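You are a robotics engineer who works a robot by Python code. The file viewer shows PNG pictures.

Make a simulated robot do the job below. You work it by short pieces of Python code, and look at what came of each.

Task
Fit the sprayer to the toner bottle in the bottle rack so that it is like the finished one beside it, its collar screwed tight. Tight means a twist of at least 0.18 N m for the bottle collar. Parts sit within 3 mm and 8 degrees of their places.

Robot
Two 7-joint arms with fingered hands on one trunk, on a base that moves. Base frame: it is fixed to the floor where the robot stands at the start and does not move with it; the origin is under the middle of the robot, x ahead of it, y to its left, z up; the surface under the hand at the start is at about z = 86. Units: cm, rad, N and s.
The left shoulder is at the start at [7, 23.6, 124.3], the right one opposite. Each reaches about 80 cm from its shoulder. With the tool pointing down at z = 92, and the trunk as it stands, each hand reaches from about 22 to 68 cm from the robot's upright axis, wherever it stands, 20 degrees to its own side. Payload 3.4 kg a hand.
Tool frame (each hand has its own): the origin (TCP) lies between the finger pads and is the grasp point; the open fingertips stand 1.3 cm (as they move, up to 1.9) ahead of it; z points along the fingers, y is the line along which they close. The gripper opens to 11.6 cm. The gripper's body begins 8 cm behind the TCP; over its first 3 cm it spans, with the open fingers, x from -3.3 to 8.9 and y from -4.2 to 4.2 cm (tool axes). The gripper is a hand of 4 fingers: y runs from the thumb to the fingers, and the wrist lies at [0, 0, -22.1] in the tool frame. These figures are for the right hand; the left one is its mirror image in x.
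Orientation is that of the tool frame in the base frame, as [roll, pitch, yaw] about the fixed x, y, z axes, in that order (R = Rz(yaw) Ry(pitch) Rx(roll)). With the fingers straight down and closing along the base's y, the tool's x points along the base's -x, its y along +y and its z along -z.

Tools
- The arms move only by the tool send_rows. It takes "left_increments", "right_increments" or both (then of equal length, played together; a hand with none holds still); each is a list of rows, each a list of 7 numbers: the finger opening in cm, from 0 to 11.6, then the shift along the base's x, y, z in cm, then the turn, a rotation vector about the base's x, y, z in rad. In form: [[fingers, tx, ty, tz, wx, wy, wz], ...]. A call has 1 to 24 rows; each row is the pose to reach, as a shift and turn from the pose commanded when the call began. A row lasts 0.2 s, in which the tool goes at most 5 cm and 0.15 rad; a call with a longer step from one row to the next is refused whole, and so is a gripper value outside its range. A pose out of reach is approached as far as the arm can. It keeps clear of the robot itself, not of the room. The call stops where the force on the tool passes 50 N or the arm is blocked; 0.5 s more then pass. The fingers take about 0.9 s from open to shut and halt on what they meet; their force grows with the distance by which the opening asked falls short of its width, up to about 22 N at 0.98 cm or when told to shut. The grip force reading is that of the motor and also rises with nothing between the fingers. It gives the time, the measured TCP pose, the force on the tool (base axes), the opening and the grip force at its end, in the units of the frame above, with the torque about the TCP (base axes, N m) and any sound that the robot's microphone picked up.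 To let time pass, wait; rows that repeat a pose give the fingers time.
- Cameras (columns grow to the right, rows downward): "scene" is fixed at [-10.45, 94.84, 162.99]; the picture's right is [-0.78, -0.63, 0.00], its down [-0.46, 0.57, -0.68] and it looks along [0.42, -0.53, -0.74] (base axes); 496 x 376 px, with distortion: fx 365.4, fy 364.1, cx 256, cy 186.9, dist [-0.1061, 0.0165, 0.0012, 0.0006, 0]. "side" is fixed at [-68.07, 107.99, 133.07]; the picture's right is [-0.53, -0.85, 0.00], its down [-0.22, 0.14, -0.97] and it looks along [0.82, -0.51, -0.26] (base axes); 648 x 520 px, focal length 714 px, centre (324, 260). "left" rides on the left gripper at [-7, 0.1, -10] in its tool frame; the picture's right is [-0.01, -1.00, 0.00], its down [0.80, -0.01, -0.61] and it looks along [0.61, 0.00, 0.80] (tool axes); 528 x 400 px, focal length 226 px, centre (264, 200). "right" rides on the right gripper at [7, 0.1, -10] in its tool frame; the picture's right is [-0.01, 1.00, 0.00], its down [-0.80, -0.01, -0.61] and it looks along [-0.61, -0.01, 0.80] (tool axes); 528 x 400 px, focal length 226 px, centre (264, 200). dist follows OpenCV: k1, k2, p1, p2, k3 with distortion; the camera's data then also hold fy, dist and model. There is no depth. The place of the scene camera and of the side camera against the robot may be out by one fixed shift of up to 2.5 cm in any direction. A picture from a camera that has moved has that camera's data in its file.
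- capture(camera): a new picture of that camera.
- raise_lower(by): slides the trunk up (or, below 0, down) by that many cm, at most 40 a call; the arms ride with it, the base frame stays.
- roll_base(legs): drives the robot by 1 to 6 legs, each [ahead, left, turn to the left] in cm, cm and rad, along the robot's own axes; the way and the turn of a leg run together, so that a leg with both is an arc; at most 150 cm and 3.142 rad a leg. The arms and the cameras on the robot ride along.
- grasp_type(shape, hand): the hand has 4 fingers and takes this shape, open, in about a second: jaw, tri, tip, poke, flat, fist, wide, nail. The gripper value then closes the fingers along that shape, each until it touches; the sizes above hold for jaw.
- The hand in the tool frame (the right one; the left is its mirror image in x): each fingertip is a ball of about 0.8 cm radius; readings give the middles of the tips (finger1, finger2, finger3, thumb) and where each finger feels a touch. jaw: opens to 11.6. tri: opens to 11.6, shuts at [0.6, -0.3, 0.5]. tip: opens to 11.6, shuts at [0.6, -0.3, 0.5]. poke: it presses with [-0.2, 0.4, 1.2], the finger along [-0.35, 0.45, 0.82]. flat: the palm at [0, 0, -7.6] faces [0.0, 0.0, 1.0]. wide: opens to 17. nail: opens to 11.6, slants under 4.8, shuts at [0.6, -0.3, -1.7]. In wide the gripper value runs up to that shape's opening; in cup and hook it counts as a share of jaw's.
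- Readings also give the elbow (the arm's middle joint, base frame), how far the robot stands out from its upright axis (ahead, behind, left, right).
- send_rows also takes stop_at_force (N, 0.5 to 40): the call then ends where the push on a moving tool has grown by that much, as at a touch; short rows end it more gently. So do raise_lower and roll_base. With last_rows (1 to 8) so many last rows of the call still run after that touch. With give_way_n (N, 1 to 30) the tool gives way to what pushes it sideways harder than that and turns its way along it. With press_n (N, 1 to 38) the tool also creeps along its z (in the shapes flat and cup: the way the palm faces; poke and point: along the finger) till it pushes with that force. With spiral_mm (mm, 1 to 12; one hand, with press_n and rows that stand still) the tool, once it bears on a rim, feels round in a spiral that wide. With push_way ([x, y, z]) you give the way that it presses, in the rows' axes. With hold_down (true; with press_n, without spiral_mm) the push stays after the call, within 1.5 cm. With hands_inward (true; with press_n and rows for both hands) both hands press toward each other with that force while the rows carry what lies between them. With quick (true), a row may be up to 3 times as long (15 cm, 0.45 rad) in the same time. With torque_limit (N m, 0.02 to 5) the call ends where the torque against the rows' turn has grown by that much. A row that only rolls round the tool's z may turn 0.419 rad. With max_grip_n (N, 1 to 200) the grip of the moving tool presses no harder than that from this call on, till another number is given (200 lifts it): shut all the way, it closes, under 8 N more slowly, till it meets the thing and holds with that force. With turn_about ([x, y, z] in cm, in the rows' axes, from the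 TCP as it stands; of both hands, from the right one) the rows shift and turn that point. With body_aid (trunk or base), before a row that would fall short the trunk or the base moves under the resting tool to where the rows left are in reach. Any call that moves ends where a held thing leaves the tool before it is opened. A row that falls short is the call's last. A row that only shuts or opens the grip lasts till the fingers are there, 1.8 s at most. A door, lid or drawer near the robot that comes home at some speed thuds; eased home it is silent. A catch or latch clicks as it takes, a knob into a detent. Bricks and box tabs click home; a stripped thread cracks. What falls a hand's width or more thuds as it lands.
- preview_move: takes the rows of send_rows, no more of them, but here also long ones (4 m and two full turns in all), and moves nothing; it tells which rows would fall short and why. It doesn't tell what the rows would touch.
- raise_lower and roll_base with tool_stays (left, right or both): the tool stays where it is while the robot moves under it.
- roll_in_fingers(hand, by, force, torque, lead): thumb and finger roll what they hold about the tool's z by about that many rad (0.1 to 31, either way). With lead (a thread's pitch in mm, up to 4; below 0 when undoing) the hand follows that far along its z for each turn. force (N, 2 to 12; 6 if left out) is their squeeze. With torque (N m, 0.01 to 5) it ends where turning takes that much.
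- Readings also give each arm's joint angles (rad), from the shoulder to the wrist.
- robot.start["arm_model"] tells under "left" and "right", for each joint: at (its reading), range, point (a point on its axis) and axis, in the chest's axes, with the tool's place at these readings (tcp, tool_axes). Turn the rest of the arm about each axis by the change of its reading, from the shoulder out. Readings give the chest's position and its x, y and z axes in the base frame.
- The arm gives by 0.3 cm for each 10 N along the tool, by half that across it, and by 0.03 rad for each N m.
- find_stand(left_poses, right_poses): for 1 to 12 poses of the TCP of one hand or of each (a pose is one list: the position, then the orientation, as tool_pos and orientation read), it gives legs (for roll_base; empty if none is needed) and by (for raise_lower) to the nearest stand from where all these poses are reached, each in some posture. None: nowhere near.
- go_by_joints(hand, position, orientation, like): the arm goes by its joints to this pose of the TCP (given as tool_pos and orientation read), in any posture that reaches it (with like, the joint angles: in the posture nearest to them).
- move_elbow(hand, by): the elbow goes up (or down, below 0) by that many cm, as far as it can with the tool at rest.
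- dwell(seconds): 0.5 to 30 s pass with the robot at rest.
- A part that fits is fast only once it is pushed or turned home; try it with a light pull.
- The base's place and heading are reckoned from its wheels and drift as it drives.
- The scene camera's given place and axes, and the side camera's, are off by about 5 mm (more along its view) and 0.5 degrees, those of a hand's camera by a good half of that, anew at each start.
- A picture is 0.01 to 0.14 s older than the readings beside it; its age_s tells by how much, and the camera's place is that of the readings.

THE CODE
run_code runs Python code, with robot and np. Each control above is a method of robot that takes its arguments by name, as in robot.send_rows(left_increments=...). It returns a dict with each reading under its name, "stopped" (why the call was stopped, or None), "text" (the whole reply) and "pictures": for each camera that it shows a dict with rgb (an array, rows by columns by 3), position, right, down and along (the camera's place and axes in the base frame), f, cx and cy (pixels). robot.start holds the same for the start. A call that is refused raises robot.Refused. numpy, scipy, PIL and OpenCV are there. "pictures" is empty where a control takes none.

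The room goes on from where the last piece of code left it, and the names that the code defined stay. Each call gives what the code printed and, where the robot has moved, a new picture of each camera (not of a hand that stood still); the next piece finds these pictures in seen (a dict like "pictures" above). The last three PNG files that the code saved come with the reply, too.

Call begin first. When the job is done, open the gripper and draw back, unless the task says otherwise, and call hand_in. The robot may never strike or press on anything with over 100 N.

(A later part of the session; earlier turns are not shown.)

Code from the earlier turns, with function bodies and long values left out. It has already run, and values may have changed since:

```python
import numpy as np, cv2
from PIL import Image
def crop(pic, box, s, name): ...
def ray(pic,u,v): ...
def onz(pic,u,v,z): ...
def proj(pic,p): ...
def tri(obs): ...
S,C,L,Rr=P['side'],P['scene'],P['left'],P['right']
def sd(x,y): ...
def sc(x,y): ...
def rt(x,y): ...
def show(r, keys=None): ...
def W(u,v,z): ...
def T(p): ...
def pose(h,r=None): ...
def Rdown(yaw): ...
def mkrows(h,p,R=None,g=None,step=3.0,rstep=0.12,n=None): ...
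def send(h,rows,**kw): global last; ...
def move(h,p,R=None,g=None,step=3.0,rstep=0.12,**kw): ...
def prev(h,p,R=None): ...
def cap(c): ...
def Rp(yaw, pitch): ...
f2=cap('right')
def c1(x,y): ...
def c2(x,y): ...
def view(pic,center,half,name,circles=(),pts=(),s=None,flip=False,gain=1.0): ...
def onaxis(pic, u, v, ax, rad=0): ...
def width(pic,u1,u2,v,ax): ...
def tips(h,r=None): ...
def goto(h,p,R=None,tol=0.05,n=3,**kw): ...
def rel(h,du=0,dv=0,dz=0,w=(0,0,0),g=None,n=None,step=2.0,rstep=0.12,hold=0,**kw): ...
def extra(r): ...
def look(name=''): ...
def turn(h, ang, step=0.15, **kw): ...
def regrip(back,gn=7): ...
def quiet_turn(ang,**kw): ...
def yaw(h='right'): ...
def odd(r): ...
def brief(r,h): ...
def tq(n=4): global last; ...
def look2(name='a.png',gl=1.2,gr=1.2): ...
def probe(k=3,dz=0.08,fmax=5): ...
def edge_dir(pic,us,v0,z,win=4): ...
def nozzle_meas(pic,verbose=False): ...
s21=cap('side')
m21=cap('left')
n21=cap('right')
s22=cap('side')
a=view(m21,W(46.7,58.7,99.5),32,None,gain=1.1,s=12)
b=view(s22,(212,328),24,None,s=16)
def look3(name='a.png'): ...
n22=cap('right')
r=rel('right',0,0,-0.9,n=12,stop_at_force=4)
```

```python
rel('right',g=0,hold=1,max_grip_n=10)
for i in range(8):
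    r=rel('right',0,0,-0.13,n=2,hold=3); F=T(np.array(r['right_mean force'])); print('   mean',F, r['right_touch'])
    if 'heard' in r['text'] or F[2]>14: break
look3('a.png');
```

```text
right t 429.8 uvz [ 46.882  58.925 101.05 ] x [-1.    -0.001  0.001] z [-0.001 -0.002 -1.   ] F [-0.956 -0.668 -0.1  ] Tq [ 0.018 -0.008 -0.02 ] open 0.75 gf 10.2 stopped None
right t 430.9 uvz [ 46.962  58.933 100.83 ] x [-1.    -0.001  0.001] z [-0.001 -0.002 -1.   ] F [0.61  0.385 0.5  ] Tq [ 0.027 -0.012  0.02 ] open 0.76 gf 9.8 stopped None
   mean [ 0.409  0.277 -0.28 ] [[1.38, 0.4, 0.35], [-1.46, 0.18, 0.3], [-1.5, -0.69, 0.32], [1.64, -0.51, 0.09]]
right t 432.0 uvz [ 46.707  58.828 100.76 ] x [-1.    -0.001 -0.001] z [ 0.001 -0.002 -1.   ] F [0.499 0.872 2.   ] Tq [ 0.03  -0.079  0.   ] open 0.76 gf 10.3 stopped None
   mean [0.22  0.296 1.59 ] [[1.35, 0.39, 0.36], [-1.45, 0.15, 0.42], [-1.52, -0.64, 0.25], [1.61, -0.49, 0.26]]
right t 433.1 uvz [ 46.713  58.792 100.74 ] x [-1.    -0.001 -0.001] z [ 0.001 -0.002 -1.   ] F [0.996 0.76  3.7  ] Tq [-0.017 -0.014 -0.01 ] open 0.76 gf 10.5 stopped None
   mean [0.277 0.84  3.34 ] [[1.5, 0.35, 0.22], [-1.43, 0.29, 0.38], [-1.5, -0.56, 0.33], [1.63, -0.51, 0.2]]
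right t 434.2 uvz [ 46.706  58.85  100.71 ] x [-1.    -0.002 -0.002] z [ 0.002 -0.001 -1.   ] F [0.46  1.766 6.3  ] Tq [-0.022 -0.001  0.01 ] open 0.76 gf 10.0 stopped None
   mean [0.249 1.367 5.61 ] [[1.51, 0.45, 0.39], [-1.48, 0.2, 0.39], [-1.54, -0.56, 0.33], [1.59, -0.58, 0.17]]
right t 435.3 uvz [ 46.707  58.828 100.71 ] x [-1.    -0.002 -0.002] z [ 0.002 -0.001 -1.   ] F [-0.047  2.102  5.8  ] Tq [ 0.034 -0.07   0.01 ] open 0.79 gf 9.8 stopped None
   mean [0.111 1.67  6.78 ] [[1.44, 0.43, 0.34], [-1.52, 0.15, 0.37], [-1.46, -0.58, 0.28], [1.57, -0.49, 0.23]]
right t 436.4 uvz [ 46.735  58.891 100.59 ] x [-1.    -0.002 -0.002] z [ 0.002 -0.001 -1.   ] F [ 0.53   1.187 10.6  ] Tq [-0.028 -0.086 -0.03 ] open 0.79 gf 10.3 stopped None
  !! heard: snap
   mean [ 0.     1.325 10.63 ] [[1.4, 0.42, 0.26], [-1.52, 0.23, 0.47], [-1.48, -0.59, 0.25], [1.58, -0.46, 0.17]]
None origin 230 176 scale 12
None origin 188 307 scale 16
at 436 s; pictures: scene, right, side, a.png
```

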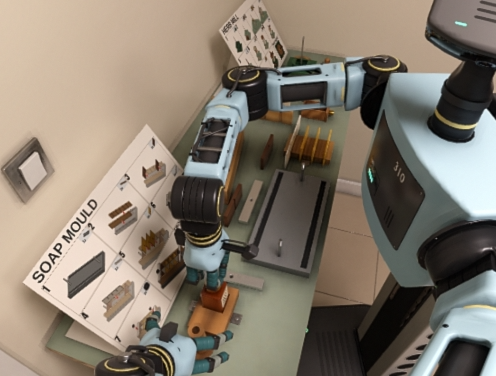

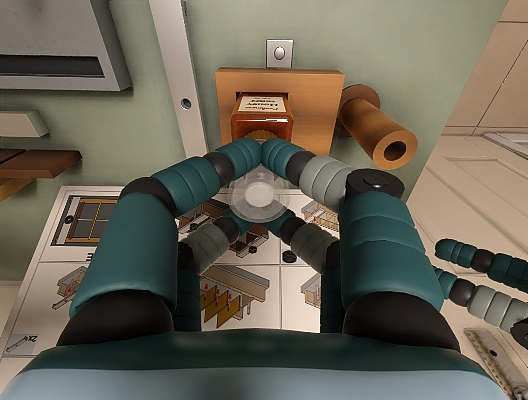

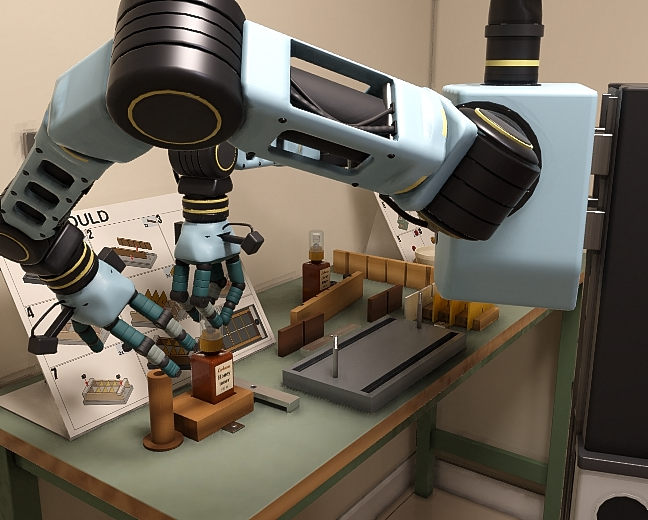

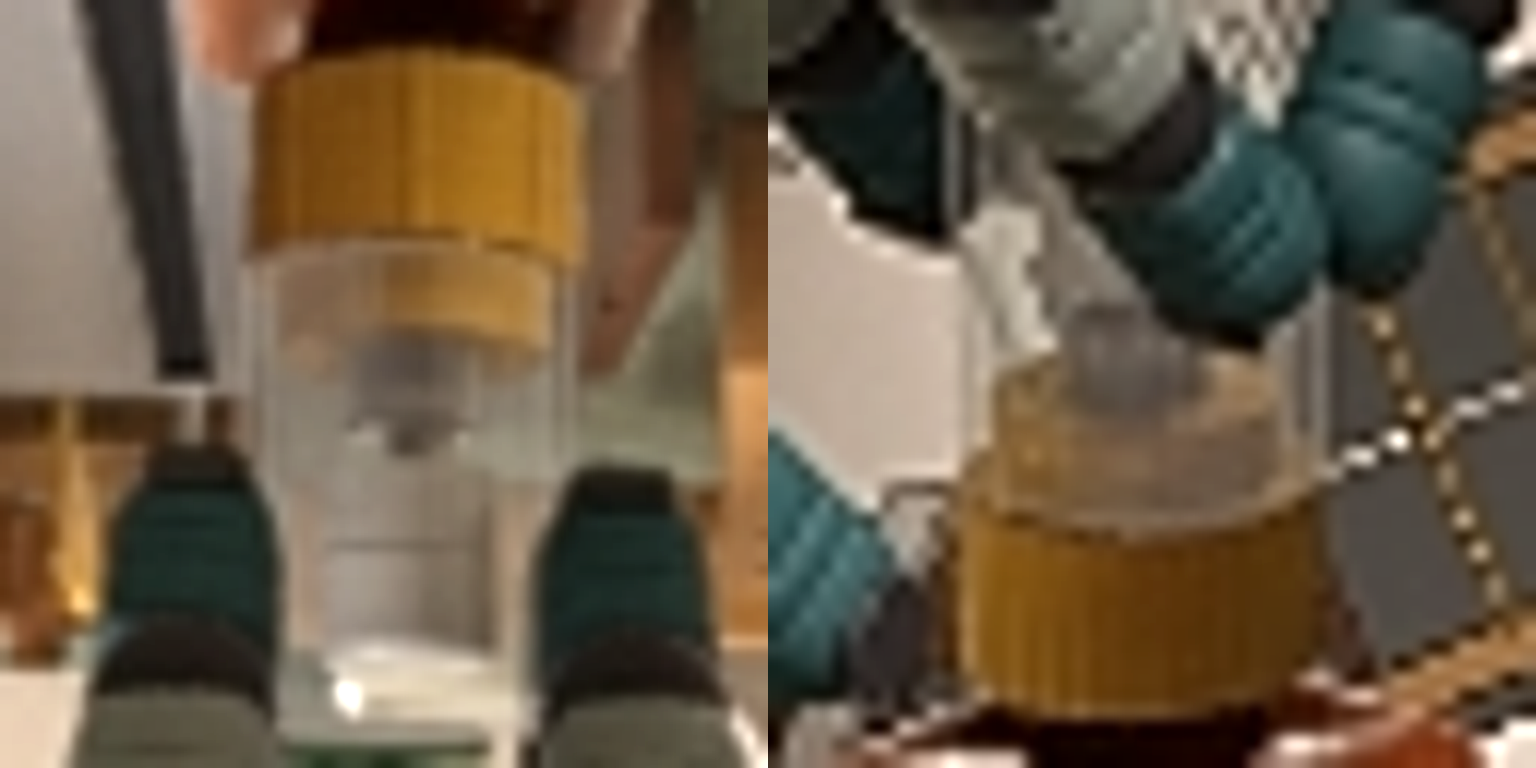

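```python
r=rel('right',0,0,0.5,n=4,hold=3); print(T(np.array(r['right_mean force'])))
for g in (2.0,3.0,5.0): rel('right',g=g,hold=1)
rel('right',0,0,5,step=1.0)
rel('left',0,4,3,step=1.5)
move('right',W(42.5,58.8,106),Rdown(np.pi),g=11.6,step=1.5)
move('right',W(42,58.8,104),Rp(np.pi,0.65),step=1.5,stop_at_force=5)
move('right',W(43,58.9,100),Rp(np.pi,0.65),step=1.0,stop_at_force=4)
q4=cap('right')
a=view(f2,(263,150),(45,100),None,s=5,gain=1.15); b=view(q4,(263,150),(45,100),None,s=5,gain=1.15)
Image.fromarray(np.hstack([a[::-1,::-1],b[::-1,::-1]])).save('a.png')
```

```text
right t 437.9 uvz [ 46.902  58.773 100.71 ] x [-1.    -0.002 -0.001] z [ 0.001 -0.002 -1.   ] F [-0.303  0.793 -0.6  ] Tq [0.045 0.002 0.01 ] open 0.75 gf 9.8 stopped None
[ 0.13   0.413 -0.12 ]
right t 439.1 uvz [ 46.892  58.8   100.69 ] x [-1.    -0.001  0.002] z [-0.002 -0.    -1.   ] F [-0.386 -0.375  0.9  ] Tq [0.004 0.009 0.02 ] open 1.96 gf 0.1 stopped None
right t 440.1 uvz [ 46.905  58.805 100.68 ] x [-1.    -0.001  0.002] z [-0.002 -0.    -1.   ] F [-0.721  0.103 -0.8  ] Tq [ 0.037 -0.039 -0.01 ] open 2.87 gf 0.2 stopped None
right t 441.1 uvz [ 46.901  58.796 100.68 ] x [-1.    -0.001  0.002] z [-0.002 -0.    -1.   ] F [-0.701 -0.344 -0.8  ] Tq [ 0.009 -0.004  0.   ] open 4.9 gf 0.2 stopped None
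right t 442.6 uvz [ 46.899  58.939 105.57 ] x [-1.    -0.001 -0.   ] z [ 0. -0. -1.] F [ 0.295  0.416 -0.3  ] Tq [-0.008 -0.018 -0.01 ] open 4.9 gf 0.0 stopped None
left t 443.8 uvz [ 46.647  75.37  103.8  ] x [ 0.002 -0.792  0.61 ] z [ 0.003 -0.61  -0.792] F [ 0.305  0.192 -1.   ] Tq [-0.01   0.026 -0.01 ] open 11.55 gf 0.1 stopped None
right t 444.9 uvz [ 42.603  58.59  106.17 ] x [-1.    -0.001 -0.   ] z [ 0. -0. -1.] F [ 0.843  0.171 -0.1  ] Tq [-0.031  0.003  0.01 ] open 11.58 gf 0.0 stopped None
right t 446.8 uvz [ 41.882  59.109 103.99 ] x [-0.796  0.004 -0.605] z [ 0.605  0.004 -0.796] F [1.128 0.81  0.6  ] Tq [-0.026 -0.01  -0.01 ] open 11.58 gf 0.0 stopped None
right t 448.9 uvz [43.002 58.697 99.89 ] x [-0.797  0.004 -0.604] z [ 0.604  0.003 -0.797] F [-0.478 -0.334 -0.3  ] Tq [ 0.027 -0.012 -0.01 ] open 11.58 gf 0.1 stopped None
None origin 218 50 scale 5
None origin 218 50 scale 5
at 449 s; pictures: scene, right, left, side, a.png
```

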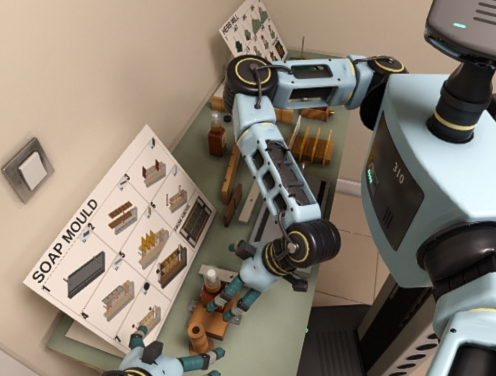

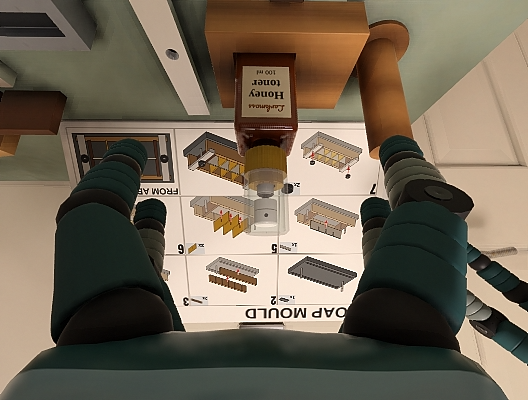

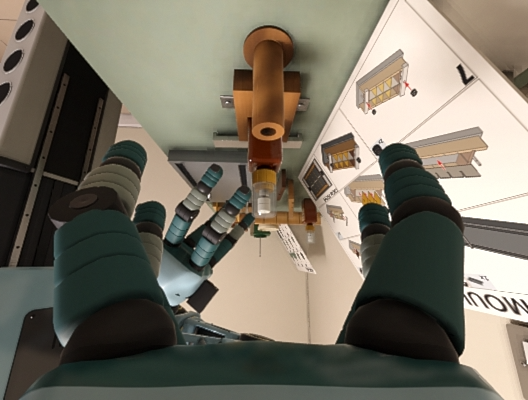

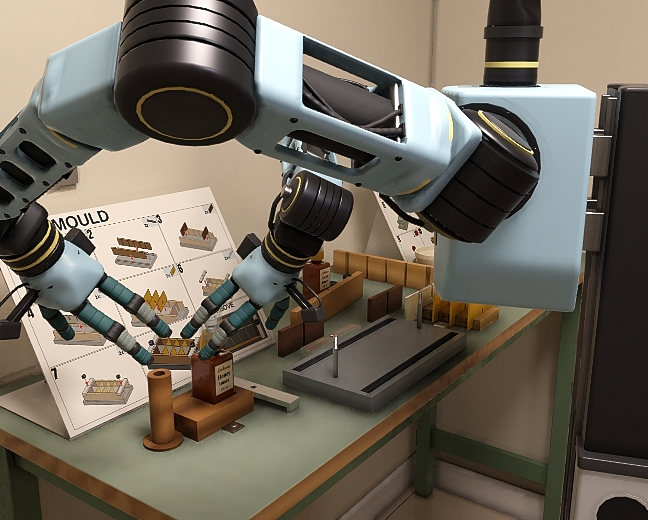

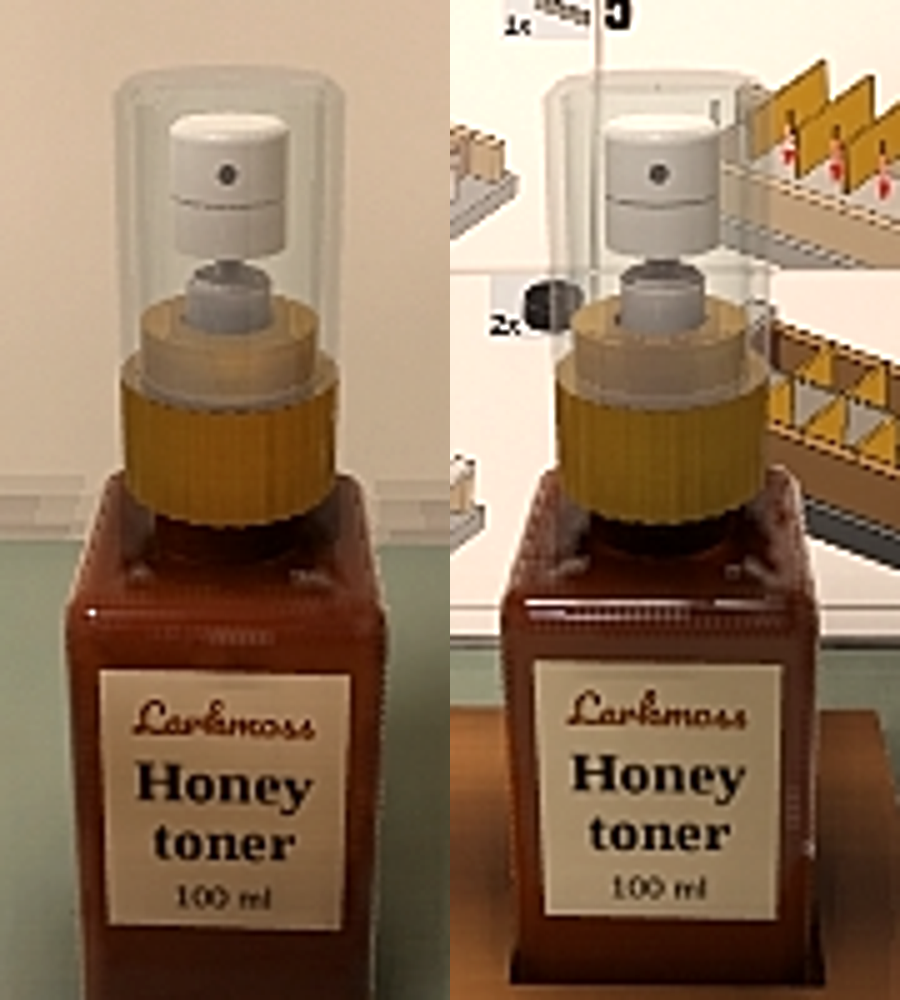

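```python
rel('right',-3,0,5,step=1.5)
rel('right',0,-8,7,step=2)
move('right',W(40,25,120),Rdown(np.pi),step=2.5)
rel('left',-3,5,12,step=2)
rel('left',-8,3,5,step=2)
last=robot.dwell(seconds=2); odd(last)
sE=cap('side'); cE=cap('scene')
Image.fromarray(np.vstack([S['rgb'][180:480],sE['rgb'][180:480]])).resize((1296,1200),Image.LANCZOS).save('a.png')
Image.fromarray(np.hstack([C['rgb'][40:376,130:380],cE['rgb'][40:376,130:380]])).resize((1500,1008),Image.LANCZOS).save('b.png')
```

```text
right t 450.2 uvz [ 39.994  58.584 105.   ] x [-0.797 -0.004 -0.604] z [ 0.604 -0.002 -0.797] F [ 0.527 -0.783  1.4  ] Tq [0.017 0.014 0.04 ] open 11.58 gf 0.0 stopped None
right t 452.0 uvz [ 39.709  50.563 111.97 ] x [-0.798 -0.004 -0.603] z [ 0.603 -0.002 -0.798] F [ 0.377  0.598 -0.6  ] Tq [ 0.054 -0.002  0.03 ] open 11.58 gf 0.1 stopped None
right t 455.0 uvz [ 40.256  25.009 120.1  ] x [-1.     0.    -0.004] z [ 0.004  0.003 -1.   ] F [-0.305 -0.192 -0.3  ] Tq [ 0.03   0.019 -0.02 ] open 11.58 gf 0.1 stopped None
left t 457.3 uvz [ 43.61   80.219 115.66 ] x [ 0.002 -0.792  0.61 ] z [ 0.001 -0.61  -0.792] F [-0.558  0.468 -0.3  ] Tq [-0.018  0.008 -0.02 ] open 11.55 gf 0.1 stopped None
left t 458.9 uvz [ 35.552  83.314 120.7  ] x [ 0.004 -0.792  0.61 ] z [ 0.005 -0.61  -0.792] F [-0.406  0.072  0.4  ] Tq [ 0.015 -0.04   0.   ] open 11.55 gf 0.0 stopped None
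at 461 s; pictures: scene, right, left, side, a.png, b.png
```

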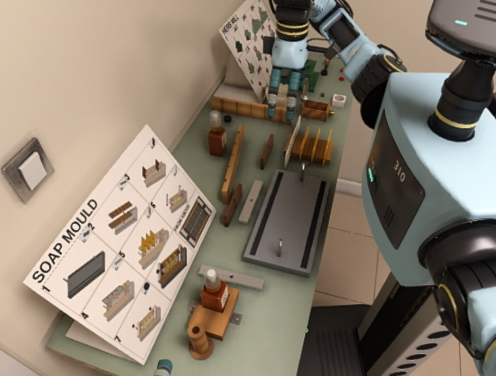

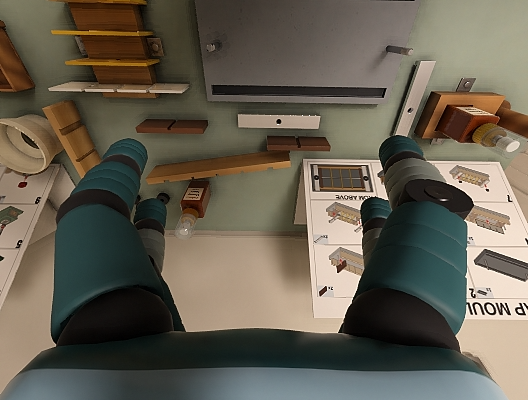

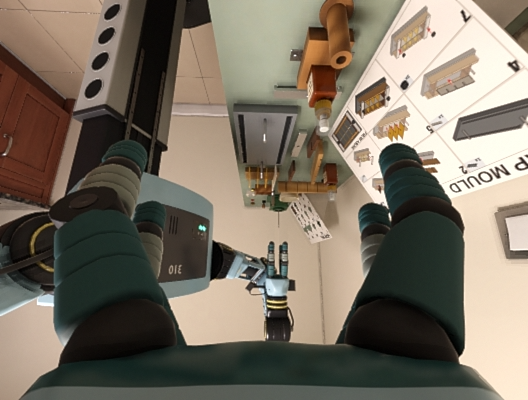

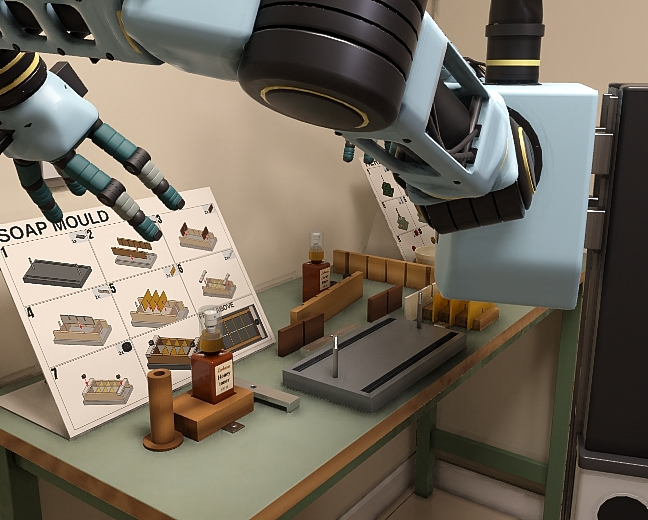

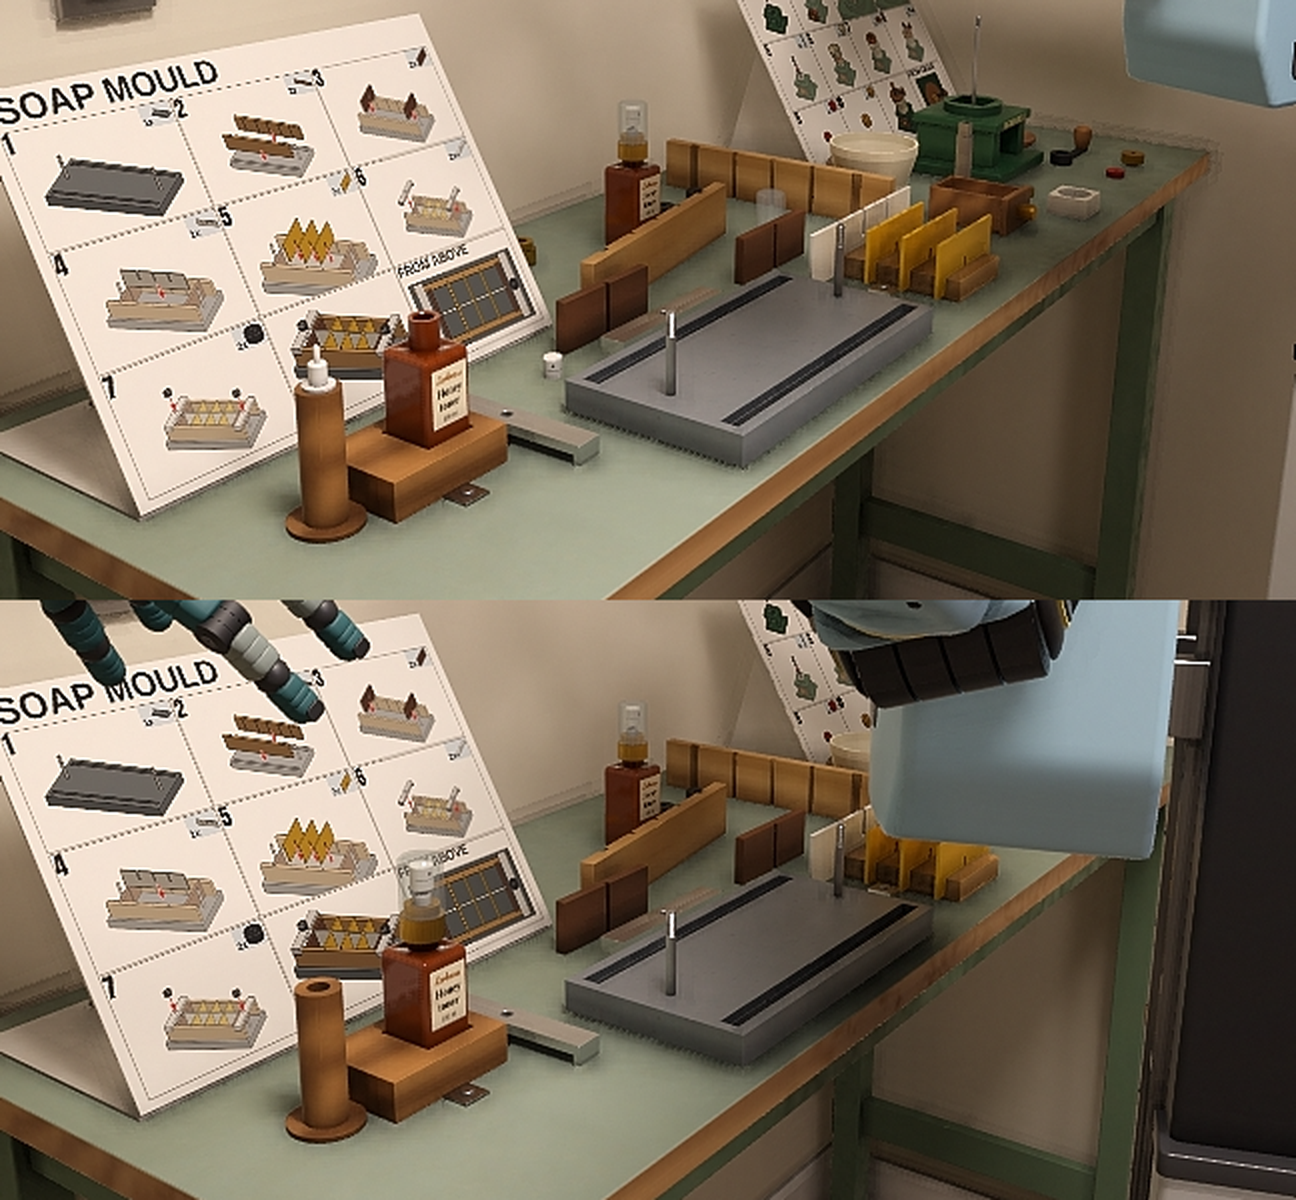

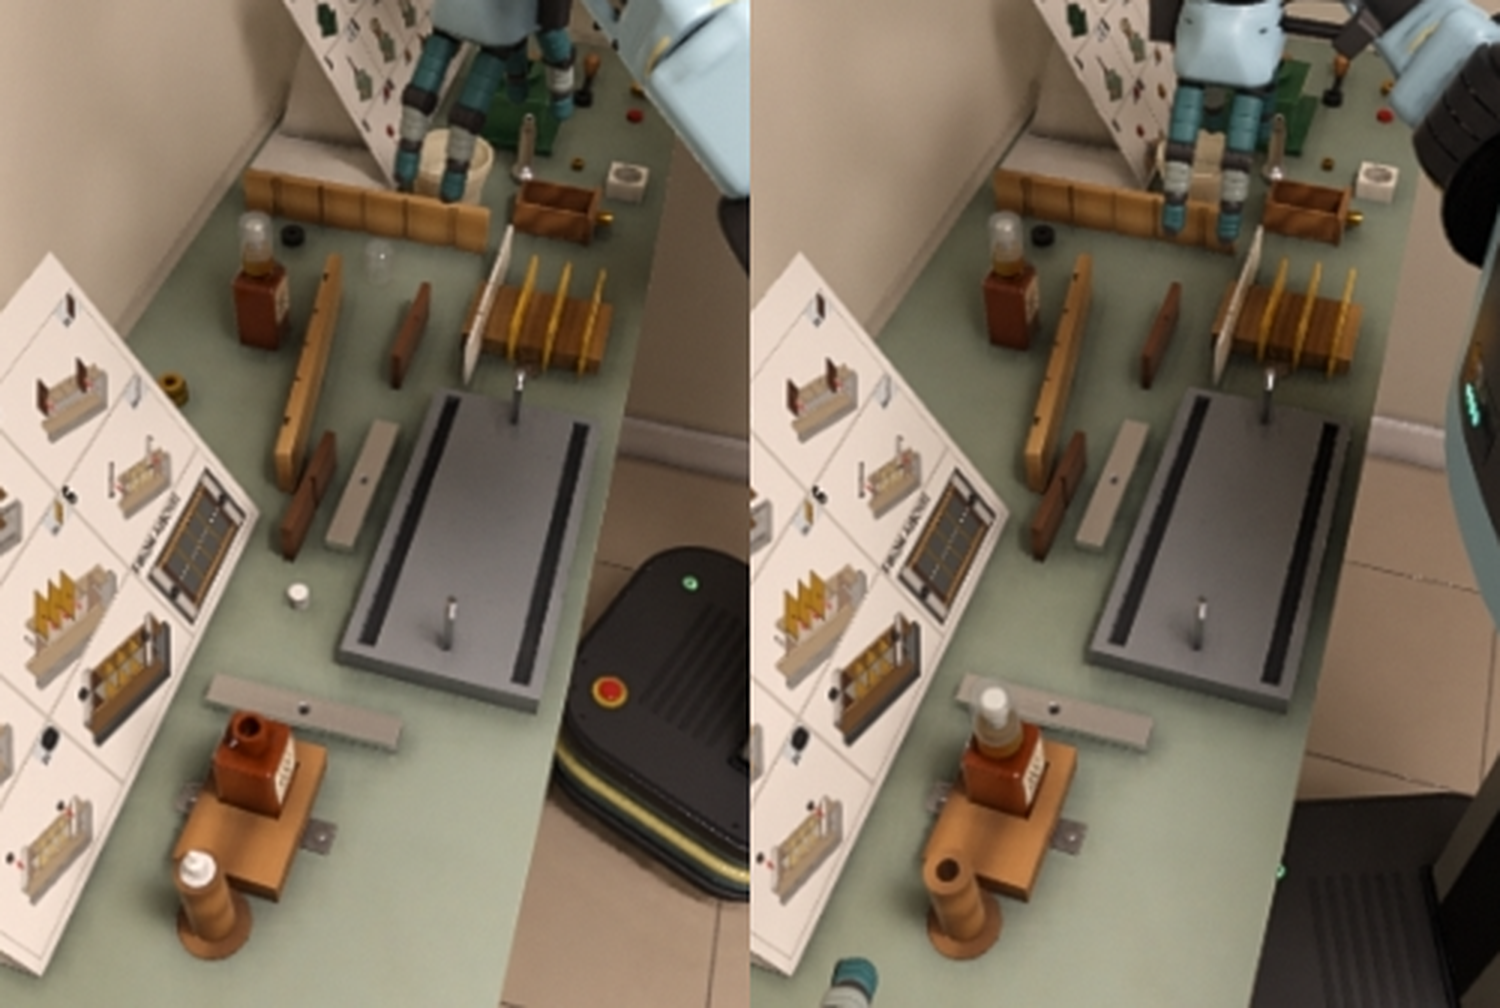

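Request:
hand_in()

```text
Handed in.
```

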